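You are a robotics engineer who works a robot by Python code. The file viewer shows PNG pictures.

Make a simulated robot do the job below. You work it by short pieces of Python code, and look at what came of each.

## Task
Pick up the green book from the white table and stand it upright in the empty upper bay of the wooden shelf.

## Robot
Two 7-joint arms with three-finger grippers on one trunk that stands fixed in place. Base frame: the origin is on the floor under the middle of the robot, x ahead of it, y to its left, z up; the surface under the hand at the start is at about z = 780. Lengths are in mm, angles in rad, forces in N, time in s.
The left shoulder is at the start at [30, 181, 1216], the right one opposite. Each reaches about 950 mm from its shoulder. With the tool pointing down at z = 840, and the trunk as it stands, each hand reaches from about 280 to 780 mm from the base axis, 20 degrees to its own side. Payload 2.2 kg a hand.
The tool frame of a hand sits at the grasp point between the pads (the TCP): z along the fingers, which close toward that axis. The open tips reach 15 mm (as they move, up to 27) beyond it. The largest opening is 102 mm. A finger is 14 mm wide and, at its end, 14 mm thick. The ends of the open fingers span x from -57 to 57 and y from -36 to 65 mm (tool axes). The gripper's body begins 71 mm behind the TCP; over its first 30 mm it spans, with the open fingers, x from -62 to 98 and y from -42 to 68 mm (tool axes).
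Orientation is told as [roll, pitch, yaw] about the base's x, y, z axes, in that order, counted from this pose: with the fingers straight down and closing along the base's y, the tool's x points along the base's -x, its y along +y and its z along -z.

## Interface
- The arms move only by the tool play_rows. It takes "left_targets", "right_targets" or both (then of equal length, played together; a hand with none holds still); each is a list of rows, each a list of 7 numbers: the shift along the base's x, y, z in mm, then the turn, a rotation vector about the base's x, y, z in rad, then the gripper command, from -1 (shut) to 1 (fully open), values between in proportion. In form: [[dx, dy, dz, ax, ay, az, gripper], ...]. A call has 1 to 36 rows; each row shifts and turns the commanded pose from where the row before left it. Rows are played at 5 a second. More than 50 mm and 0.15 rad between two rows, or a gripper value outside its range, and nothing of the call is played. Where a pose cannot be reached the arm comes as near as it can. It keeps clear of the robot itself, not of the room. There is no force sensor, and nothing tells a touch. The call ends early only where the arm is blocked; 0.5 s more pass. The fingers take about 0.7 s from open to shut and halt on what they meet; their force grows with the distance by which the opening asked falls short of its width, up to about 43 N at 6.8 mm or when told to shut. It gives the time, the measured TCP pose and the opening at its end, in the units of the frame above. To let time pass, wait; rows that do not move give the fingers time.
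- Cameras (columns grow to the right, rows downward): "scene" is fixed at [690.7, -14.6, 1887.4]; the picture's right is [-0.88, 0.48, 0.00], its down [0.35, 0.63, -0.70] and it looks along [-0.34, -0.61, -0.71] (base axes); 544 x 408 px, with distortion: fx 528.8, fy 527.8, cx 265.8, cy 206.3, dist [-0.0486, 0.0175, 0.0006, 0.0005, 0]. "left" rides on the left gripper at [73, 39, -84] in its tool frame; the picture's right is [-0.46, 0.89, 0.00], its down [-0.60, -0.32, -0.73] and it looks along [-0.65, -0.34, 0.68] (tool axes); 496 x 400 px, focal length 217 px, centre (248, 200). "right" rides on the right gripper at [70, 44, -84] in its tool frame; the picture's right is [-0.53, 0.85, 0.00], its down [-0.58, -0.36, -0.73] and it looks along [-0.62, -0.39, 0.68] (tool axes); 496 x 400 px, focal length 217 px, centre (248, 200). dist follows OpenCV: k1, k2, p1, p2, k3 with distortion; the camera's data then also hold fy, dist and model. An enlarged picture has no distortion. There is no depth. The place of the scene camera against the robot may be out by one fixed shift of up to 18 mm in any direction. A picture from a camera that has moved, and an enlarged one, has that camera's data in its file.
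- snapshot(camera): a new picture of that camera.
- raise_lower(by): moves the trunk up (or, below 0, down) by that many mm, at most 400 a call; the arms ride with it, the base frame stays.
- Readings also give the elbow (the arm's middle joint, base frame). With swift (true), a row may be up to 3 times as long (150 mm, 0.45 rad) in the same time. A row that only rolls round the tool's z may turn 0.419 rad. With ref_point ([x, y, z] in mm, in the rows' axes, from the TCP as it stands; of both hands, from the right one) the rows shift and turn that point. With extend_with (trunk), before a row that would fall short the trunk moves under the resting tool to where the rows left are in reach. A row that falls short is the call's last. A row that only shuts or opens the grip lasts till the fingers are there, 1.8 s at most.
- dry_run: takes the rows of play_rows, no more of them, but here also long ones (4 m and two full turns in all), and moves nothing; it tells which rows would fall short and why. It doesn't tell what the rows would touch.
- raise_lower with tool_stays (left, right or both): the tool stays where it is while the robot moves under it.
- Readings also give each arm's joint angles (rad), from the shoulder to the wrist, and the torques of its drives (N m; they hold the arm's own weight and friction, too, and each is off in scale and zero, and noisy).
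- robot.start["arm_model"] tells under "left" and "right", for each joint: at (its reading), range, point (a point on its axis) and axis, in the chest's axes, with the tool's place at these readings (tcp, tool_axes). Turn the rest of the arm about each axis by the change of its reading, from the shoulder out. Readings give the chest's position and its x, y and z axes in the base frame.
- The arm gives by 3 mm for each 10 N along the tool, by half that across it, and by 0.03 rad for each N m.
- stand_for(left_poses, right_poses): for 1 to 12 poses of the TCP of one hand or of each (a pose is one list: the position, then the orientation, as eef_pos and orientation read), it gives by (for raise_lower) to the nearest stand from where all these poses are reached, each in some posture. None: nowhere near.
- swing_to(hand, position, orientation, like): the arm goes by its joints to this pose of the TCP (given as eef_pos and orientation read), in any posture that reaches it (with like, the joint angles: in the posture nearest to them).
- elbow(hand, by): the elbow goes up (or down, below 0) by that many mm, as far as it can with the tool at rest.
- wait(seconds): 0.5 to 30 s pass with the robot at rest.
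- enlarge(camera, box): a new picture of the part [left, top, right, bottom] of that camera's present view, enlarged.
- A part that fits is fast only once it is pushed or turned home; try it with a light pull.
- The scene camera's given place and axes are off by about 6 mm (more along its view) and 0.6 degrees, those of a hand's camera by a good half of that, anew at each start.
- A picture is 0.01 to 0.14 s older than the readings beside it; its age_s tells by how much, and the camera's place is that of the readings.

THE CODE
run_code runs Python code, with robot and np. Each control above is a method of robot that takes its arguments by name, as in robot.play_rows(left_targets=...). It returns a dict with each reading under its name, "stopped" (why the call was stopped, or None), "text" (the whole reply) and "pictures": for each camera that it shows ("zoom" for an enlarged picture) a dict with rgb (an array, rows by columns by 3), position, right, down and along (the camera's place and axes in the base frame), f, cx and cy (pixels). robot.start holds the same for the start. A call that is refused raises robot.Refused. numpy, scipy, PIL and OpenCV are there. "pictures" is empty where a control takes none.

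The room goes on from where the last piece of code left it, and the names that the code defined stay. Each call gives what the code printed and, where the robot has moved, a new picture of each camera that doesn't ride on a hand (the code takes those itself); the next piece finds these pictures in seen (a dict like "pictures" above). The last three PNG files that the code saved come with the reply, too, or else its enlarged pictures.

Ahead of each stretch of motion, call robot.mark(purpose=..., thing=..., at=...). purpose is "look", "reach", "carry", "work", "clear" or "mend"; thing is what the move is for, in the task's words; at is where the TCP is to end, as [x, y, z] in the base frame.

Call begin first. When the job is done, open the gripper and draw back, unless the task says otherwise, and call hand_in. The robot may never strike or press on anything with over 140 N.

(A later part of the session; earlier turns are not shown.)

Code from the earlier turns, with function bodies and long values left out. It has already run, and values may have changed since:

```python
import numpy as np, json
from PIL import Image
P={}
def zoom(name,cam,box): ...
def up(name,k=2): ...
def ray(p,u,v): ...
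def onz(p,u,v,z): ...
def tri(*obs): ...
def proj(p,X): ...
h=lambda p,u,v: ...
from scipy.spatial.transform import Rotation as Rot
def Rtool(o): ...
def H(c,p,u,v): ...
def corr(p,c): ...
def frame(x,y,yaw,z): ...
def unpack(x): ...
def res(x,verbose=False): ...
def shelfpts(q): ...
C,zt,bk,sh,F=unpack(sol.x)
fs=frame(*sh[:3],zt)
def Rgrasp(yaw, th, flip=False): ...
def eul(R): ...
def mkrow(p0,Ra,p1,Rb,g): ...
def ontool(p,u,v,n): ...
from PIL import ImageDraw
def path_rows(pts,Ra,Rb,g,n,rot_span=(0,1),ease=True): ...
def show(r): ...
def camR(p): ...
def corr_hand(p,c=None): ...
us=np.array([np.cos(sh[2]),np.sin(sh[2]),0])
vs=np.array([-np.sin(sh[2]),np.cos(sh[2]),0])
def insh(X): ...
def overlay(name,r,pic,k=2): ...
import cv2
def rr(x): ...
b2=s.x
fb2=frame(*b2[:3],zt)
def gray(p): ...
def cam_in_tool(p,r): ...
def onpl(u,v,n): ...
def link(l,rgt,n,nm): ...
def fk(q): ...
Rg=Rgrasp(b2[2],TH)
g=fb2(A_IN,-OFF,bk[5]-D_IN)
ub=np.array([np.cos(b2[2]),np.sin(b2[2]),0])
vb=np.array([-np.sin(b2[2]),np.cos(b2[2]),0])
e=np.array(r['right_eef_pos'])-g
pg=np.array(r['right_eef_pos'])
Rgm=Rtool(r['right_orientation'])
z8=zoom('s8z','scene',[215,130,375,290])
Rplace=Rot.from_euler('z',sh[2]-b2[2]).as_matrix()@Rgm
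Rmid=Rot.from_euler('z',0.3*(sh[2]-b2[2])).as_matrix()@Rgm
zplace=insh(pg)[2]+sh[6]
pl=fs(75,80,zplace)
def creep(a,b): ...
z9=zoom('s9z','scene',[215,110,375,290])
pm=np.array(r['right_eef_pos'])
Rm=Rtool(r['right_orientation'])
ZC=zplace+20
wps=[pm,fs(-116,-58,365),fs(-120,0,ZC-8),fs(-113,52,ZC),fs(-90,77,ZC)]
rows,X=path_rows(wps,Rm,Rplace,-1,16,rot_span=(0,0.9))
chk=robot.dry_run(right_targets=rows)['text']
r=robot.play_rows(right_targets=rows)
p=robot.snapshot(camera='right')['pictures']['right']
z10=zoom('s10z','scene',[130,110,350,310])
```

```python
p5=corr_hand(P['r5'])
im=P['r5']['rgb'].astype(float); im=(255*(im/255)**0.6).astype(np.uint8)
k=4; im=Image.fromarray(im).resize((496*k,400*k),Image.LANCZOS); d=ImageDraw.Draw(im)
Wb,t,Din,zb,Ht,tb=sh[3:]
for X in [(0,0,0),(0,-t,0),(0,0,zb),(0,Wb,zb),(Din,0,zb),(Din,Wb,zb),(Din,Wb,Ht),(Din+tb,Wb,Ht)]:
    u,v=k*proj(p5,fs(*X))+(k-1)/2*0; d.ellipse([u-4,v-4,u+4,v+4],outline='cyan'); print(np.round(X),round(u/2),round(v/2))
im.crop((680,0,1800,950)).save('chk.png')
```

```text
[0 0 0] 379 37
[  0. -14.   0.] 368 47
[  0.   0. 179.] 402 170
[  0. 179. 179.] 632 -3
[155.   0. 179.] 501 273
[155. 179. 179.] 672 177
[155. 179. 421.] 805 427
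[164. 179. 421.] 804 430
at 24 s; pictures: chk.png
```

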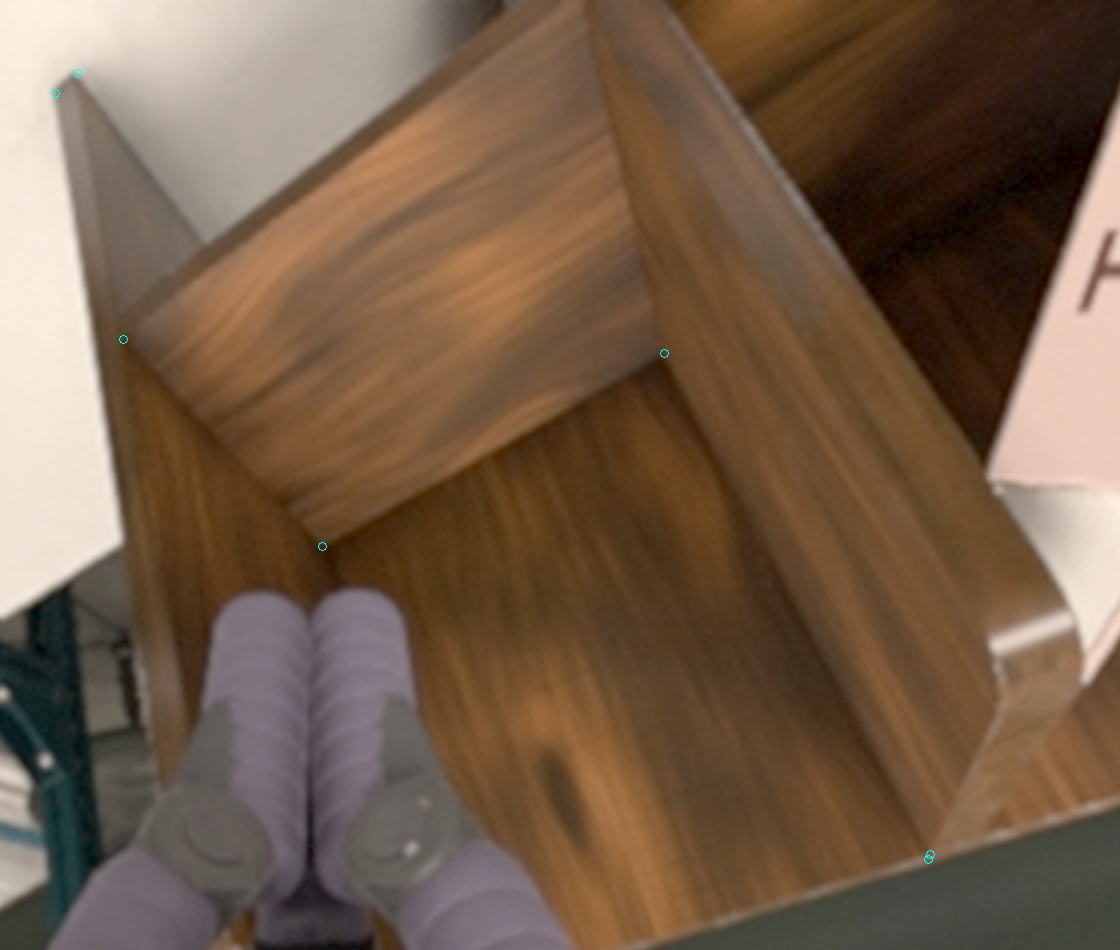

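```python
pm=np.array(r['right_eef_pos']); Rm=Rtool(r['right_orientation'])
wps=[pm,fs(-10,79,ZC-3),fs(71,80,zplace+8)]
rows,X=path_rows(wps,Rm,Rplace,-1,12)
chk=robot.dry_run(right_targets=rows)['text']; print(chk)
assert 'every row is in reach' in chk
r=robot.play_rows(right_targets=rows); show(r); print('target',wps[-1],eul(Rplace), insh(np.array(r['right_eef_pos'])),zplace)
p=robot.snapshot(camera='right')['pictures']['right']; P['r11']=p
Image.fromarray(p['rgb']).resize((992,800),Image.LANCZOS).save('r11.png')
z11=zoom('s11z','scene',[110,130,290,300]); overlay('s11z',r,corr(z11,C['s']))
```

```text
max step 18.9 0.001
every row is in reach
stopped None
time 27.0
right_eef_pos [471.8, -758.7, 1184.4]
right_orientation [0.005, -0.268, -0.778]
right_grip_width 59.5
right_joint angles [0.834, 0.576, 0.091, 0.773, -0.213, 1.169, -0.063]
right_joint torques [-5.76, -27.87, -19.12, -9.66, 0.06, -0.32, -0.05]
right_elbow [195.1, -446.9, 1415.8]
chest position [4.3, -3.4, 1215.1]
target [ 472.2111 -760.714  1184.7294] [ 0.003  -0.265  -0.7806] [ 69.288   81.1376 402.889 ] 395.21834669387044
s11z (410, 544, 3) {'position': array([ 690.7,  -14.6, 1887.4]), 'right': array([-0.8755,  0.4833,  0.    ]), 'down': array([ 0.3456,  0.6259, -0.6991]), 'along': array([-0.3379, -0.6121, -0.715 ]), 'f': 1264.6, 'cx': 430.3, 'cy': 183.7, 'age_s': 0.046}
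(0, -0.5, 0) 696 587 [ -5.   68.3 186.1]
(0, -0.5, 1) 662 184 [ -5.8  67.8 443.5]
(0, 0.5, 0) 666 657 [ -5.2 111.6 186.1]
(0, 0.5, 1) 625 255 [ -5.9 111.1 443.6]
(1, -0.5, 0) 399 519 [147.3  68.8 186.5]
(1, -0.5, 1) 313 116 [146.5  68.3 444. ]
(1, 0.5, 0) 363 586 [147.1 112.  186.6]
(1, 0.5, 1) 268 184 [146.4 111.5 444.1]
at 27 s; pictures: scene, r11.png, s11z.png
```

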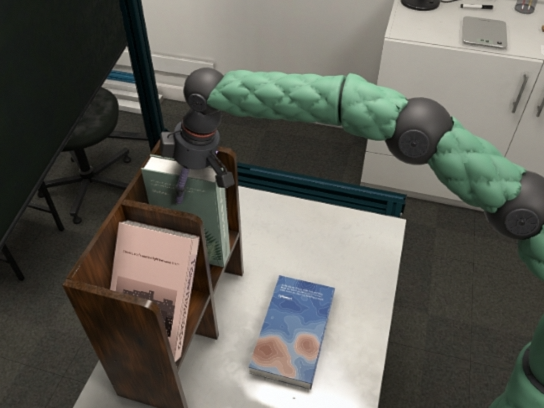

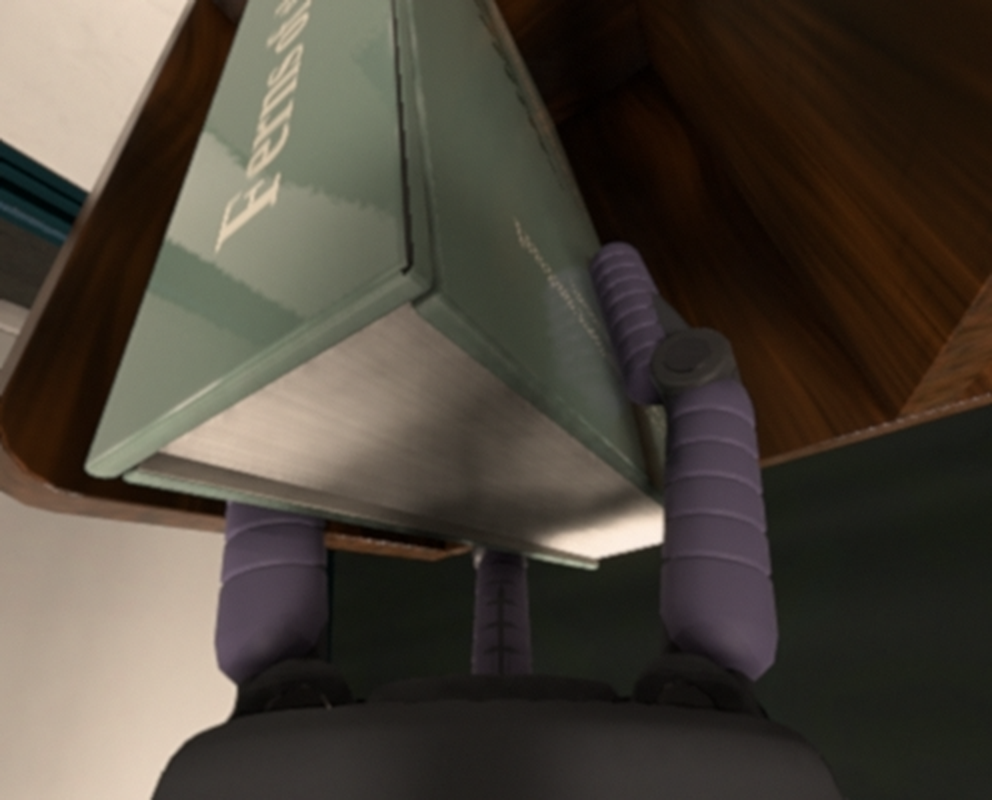

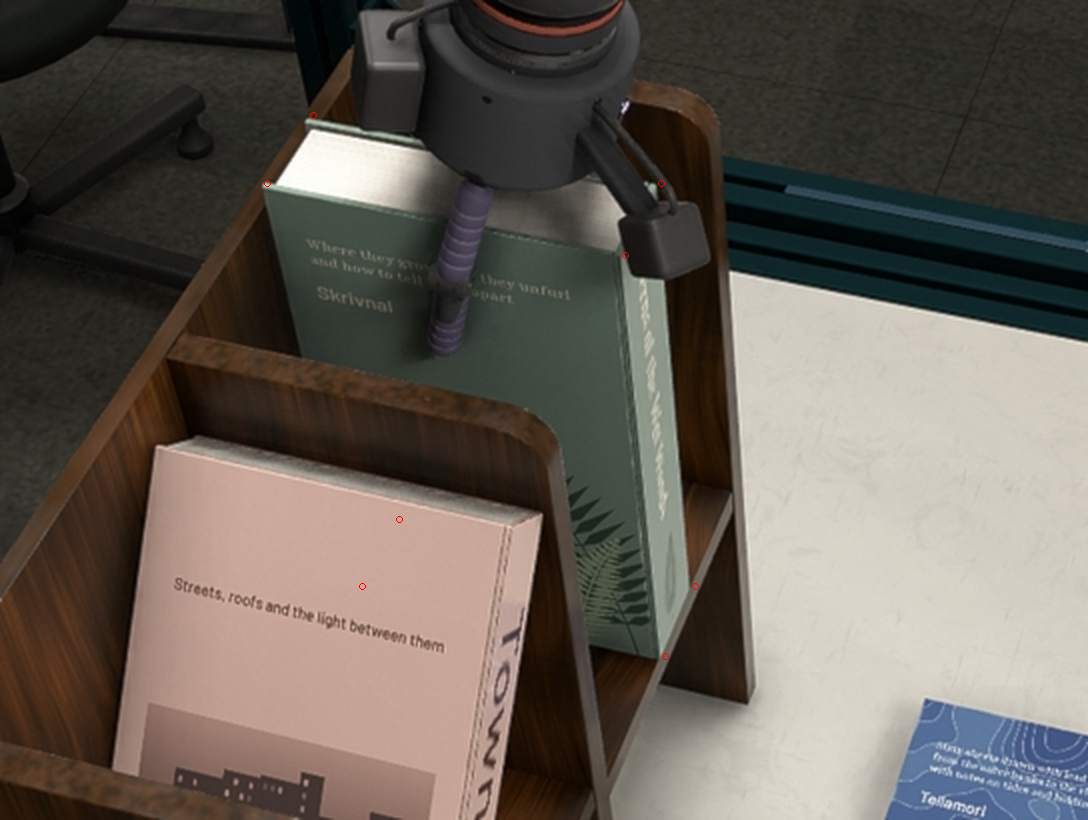

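```python
pm=np.array(r['right_eef_pos']); r_hover=r
zz=zoom('s12a','scene',[200,235,245,290]); up('s12a')
d=us*2+np.array([0,0,-9.0])
rows=[[float(v) for v in np.r_[d*w,0,0,0,-1]] for w in (0.45,0.35,0.2)]
r=robot.play_rows(right_targets=rows); show(r); print(insh(np.array(r['right_eef_pos'])),zplace)
zz=zoom('s12b','scene',[200,235,245,290]); up('s12b')
p=robot.snapshot(camera='right')['pictures']['right']; P['r12']=p; creep('r11','r12')
Image.fromarray(p['rgb']).resize((992,800),Image.LANCZOS).save('r12.png')
```

```text
s12a (410, 544, 3) {'position': array([ 690.7,  -14.6, 1887.4]), 'right': array([-0.8755,  0.4833,  0.    ]), 'down': array([ 0.3456,  0.6259, -0.6991]), 'along': array([-0.3379, -0.6121, -0.715 ]), 'f': 3921.1, 'cx': 593.5, 'cy': -213.6, 'age_s': 0.046}
stopped None
time 28.1
right_eef_pos [473.2, -760.2, 1176.7]
right_orientation [0.001, -0.264, -0.783]
right_grip_width 59.5
right_joint angles [0.836, 0.592, 0.091, 0.763, -0.216, 1.166, -0.054]
right_joint torques [-5.19, -25.42, -17.7, -8.12, -0.1, 0.12, 0.03]
right_elbow [198.2, -452.5, 1412.2]
chest position [4.2, -3.0, 1215.1]
[ 71.3384  81.0619 395.189 ] 395.21834669387044
s12b (410, 544, 3) {'position': array([ 690.7,  -14.6, 1887.4]), 'right': array([-0.8755,  0.4833,  0.    ]), 'down': array([ 0.3456,  0.6259, -0.6991]), 'along': array([-0.3379, -0.6121, -0.715 ]), 'f': 3921.1, 'cx': 593.5, 'cy': -213.6, 'age_s': 0.018}
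F [-0.03  0.13] 0.986
corner [ 0.15 -0.15] 0.99
farcorner [0.01 0.01] 1.0
at 28 s; pictures: scene, s12a.png, s12b.png, r12.png
```

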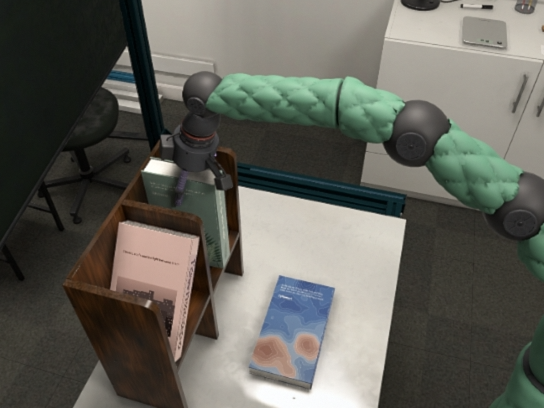

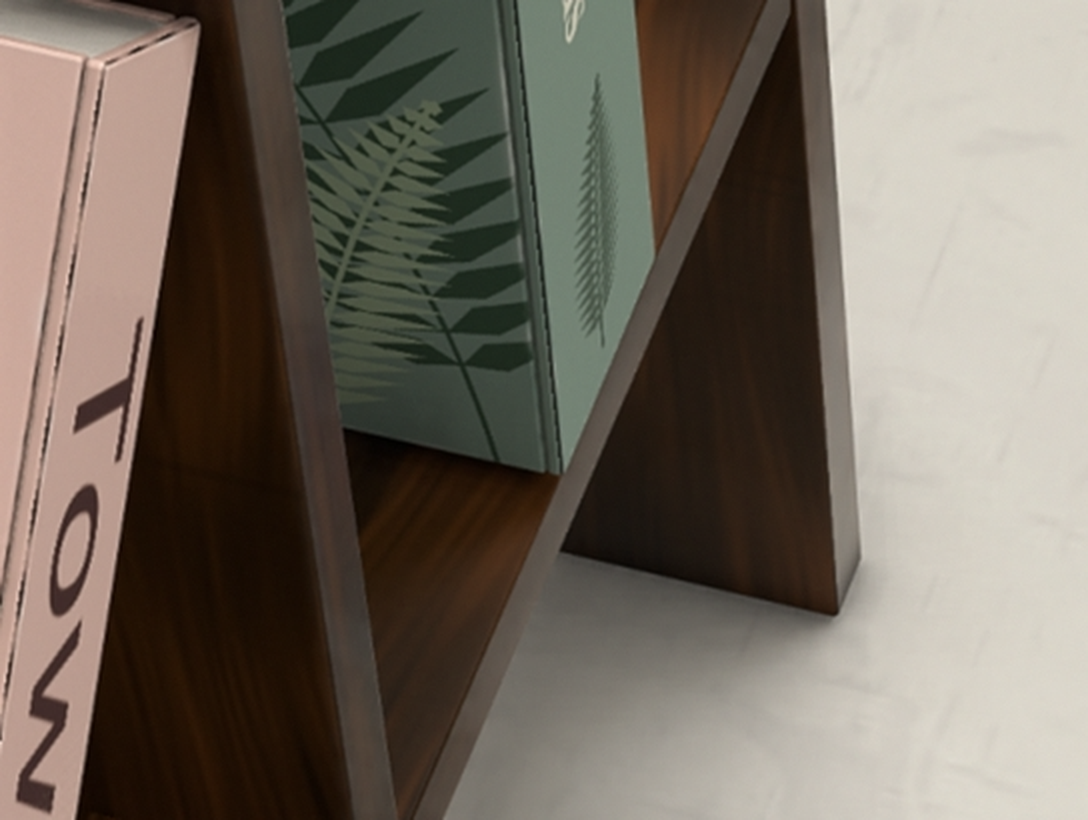

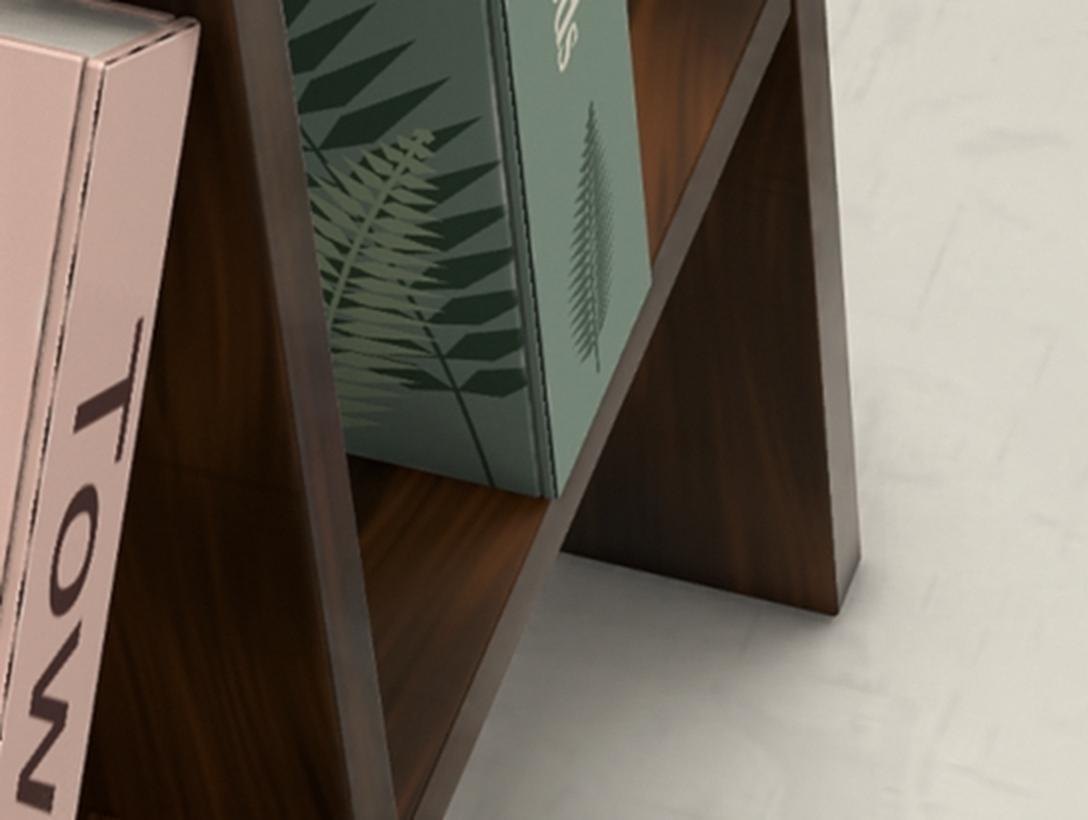

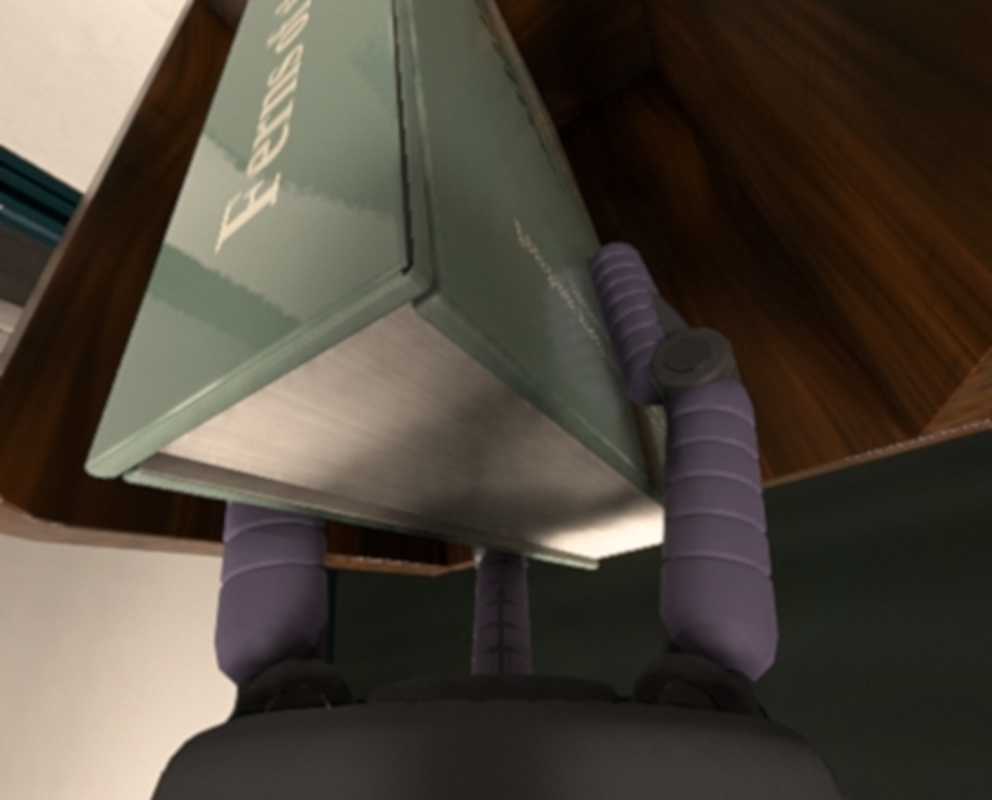

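```python
pm=np.array(r['right_eef_pos']); Rm=Rtool(r['right_orientation'])
out1=pm-Rm[:,2]*85; out2=out1-us*110+np.array([0,0,45.])
robot.mark(purpose='clear',thing='green book',at=[float(v) for v in out2])
r=robot.play_rows(right_targets=[[0,0,0,0,0,0,1]]); show(r)
p=robot.snapshot(camera='right')['pictures']['right']; P['r13']=p
Image.fromarray(p['rgb']).resize((992,800),Image.LANCZOS).save('r13.png')
z13=zoom('s13z','scene',[110,130,290,300]); up('s13z')
```

```text
stopped None
time 29.0
right_eef_pos [472.2, -761.2, 1175.4]
right_orientation [0.001, -0.262, -0.783]
right_grip_width 99.6
right_joint angles [0.836, 0.593, 0.091, 0.763, -0.218, 1.166, -0.052]
right_joint torques [-5.71, -27.11, -17.67, -9.0, 0.08, -0.15, 0.01]
right_elbow [200.4, -451.7, 1410.2]
chest position [4.0, -3.0, 1215.1]
s13z (410, 544, 3) {'position': array([ 690.7,  -14.6, 1887.4]), 'right': array([-0.8755,  0.4833,  0.    ]), 'down': array([ 0.3456,  0.6259, -0.6991]), 'along': array([-0.3379, -0.6121, -0.715 ]), 'f': 1264.6, 'cx': 430.3, 'cy': 183.7, 'age_s': 0.039}
at 29 s; pictures: scene, r13.png, s13z.png
```

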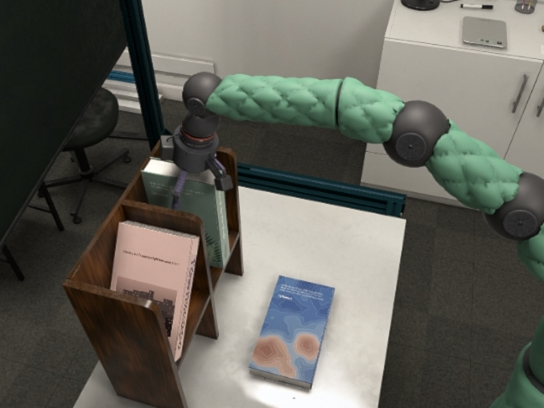

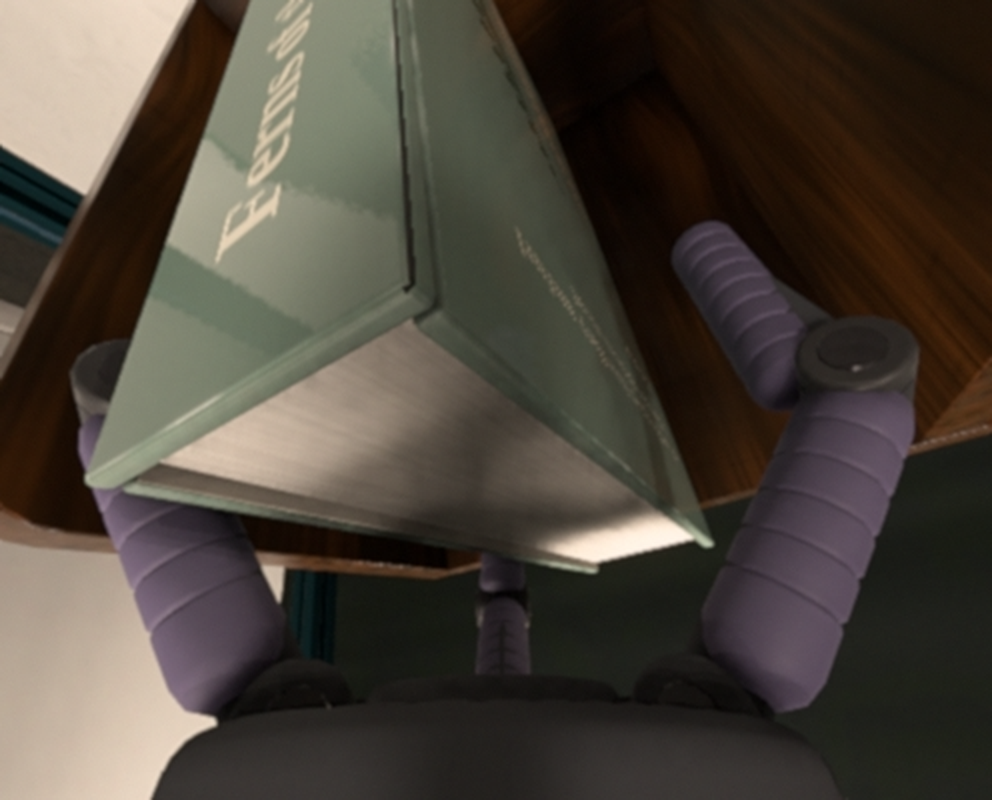

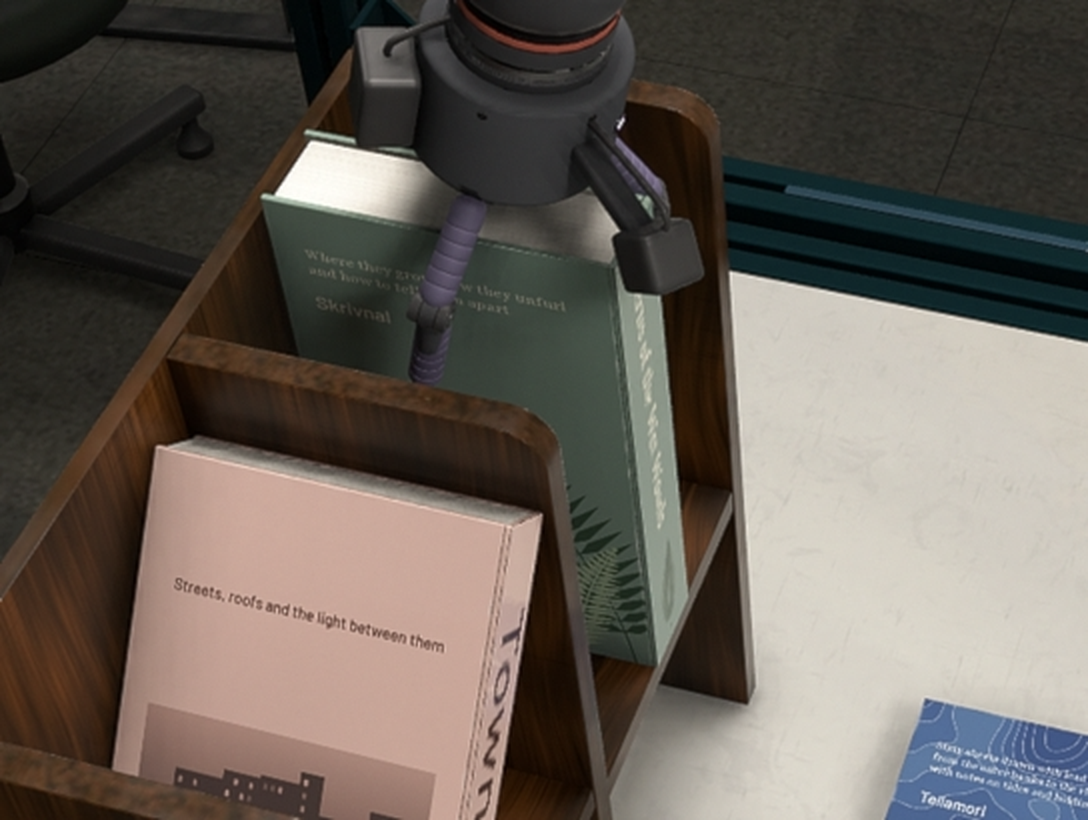

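```python
pm=np.array(r['right_eef_pos']); Rm=Rtool(r['right_orientation'])
wps=[pm,pm-Rm[:,2]*40,pm-Rm[:,2]*80-us*6,pm-Rm[:,2]*105-us*45,out2]
rows,X=path_rows(wps,Rm,Rm,1,9)
print(insh(X).round())
chk=robot.dry_run(right_targets=rows)['text']; print(chk)
assert 'every row is in reach' in chk
r=robot.play_rows(right_targets=rows); show(r)
p=robot.snapshot(camera='right')['pictures']['right']; P['r14']=p
Image.fromarray(p['rgb']).resize((992,800),Image.LANCZOS).save('r14.png')
z14=zoom('s14z','scene',[50,120,370,400]); 
pic=corr(z14,C['s']); im=Image.fromarray(z14['rgb']).resize((1088,820),Image.LANCZOS); d=ImageDraw.Draw(im)
for X in [(0,112,zb),(0,69,zb),(0,112,zb+bk[5]),(0,69,zb+bk[5]),(152,112,zb+bk[5]),(152,69,zb+bk[5])]:
    u,v=2*proj(pic,fs(*X)); d.ellipse([u-3,v-3,u+3,v+3],outline='red')
im.save('s14z.png')
```

```text
max step 31.2 0.0
[[ 71.  80. 394.]
 [ 69.  80. 403.]
 [ 64.  80. 421.]
 [ 57.  80. 446.]
 [ 43.  80. 473.]
 [ 17.  79. 489.]
 [-12.  80. 500.]
 [-36.  80. 510.]
 [-52.  81. 518.]
 [-61.  81. 522.]]
every row is in reach
stopped None
time 31.3
right_eef_pos [381.2, -665.3, 1305.6]
right_orientation [0.002, -0.267, -0.785]
right_grip_width 99.6
right_joint angles [0.787, 0.072, 0.166, 1.197, -0.243, 1.189, -0.005]
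right_joint torques [-4.32, -19.12, -15.46, -8.88, 0.1, -0.18, 0.0]
right_elbow [98.0, -368.5, 1530.2]
chest position [2.9, -2.6, 1216.3]
s14z (410, 544, 3) {'position': array([ 690.7,  -14.6, 1887.4]), 'right': array([-0.8755,  0.4833,  0.    ]), 'down': array([ 0.3456,  0.6259, -0.6991]), 'along': array([-0.3379, -0.6121, -0.715 ]), 'f': 762.8, 'cx': 354.0, 'cy': 125.9, 'age_s': 0.034}
at 31 s; pictures: scene, r14.png, s14z.png
```

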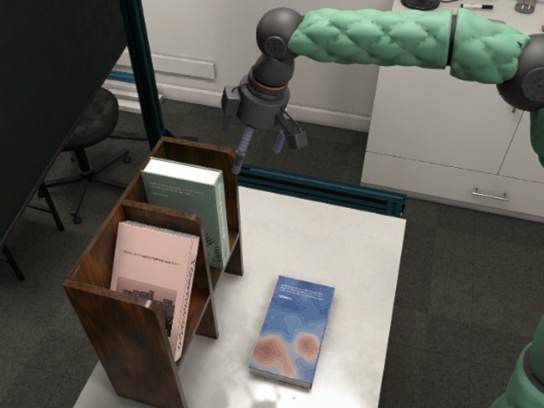

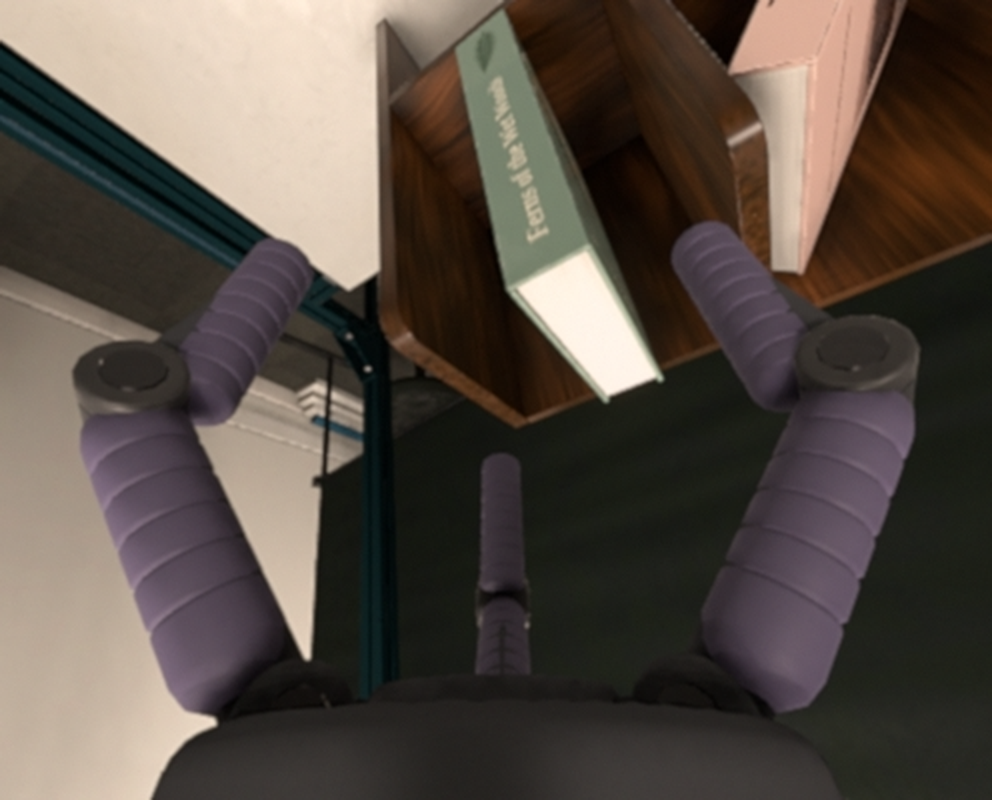

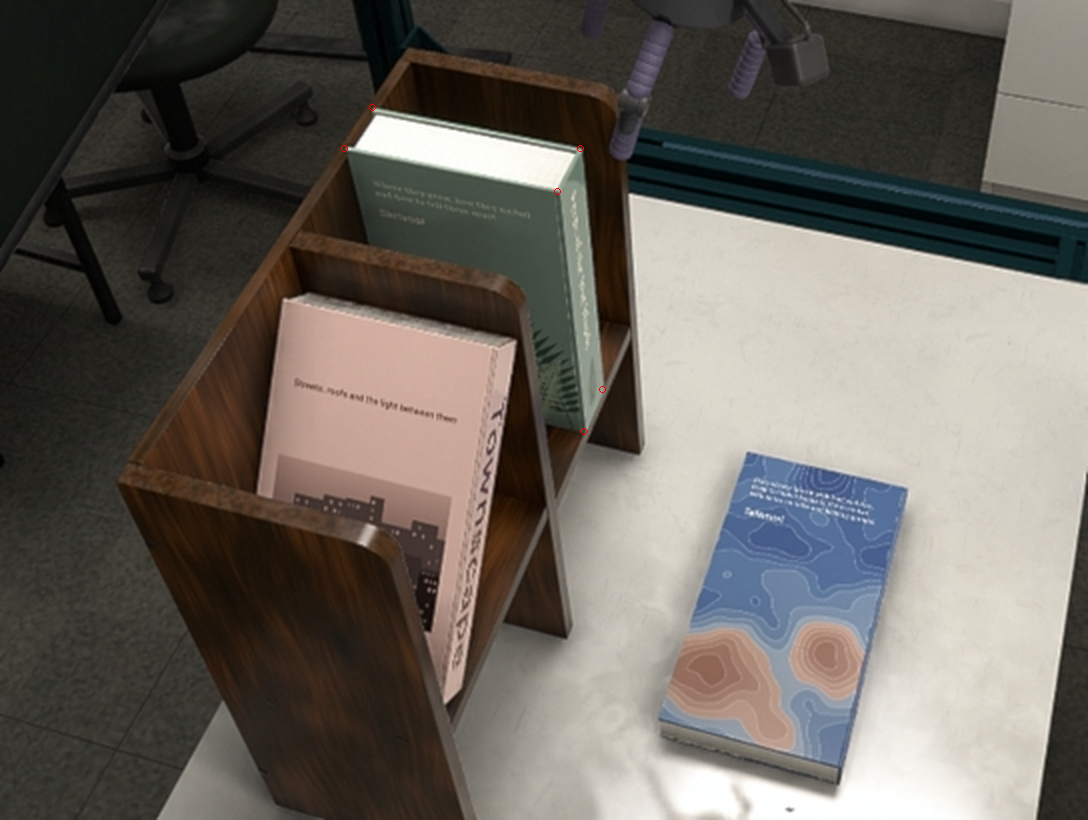

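Request:
hand_in()

```text
Handed in.
```

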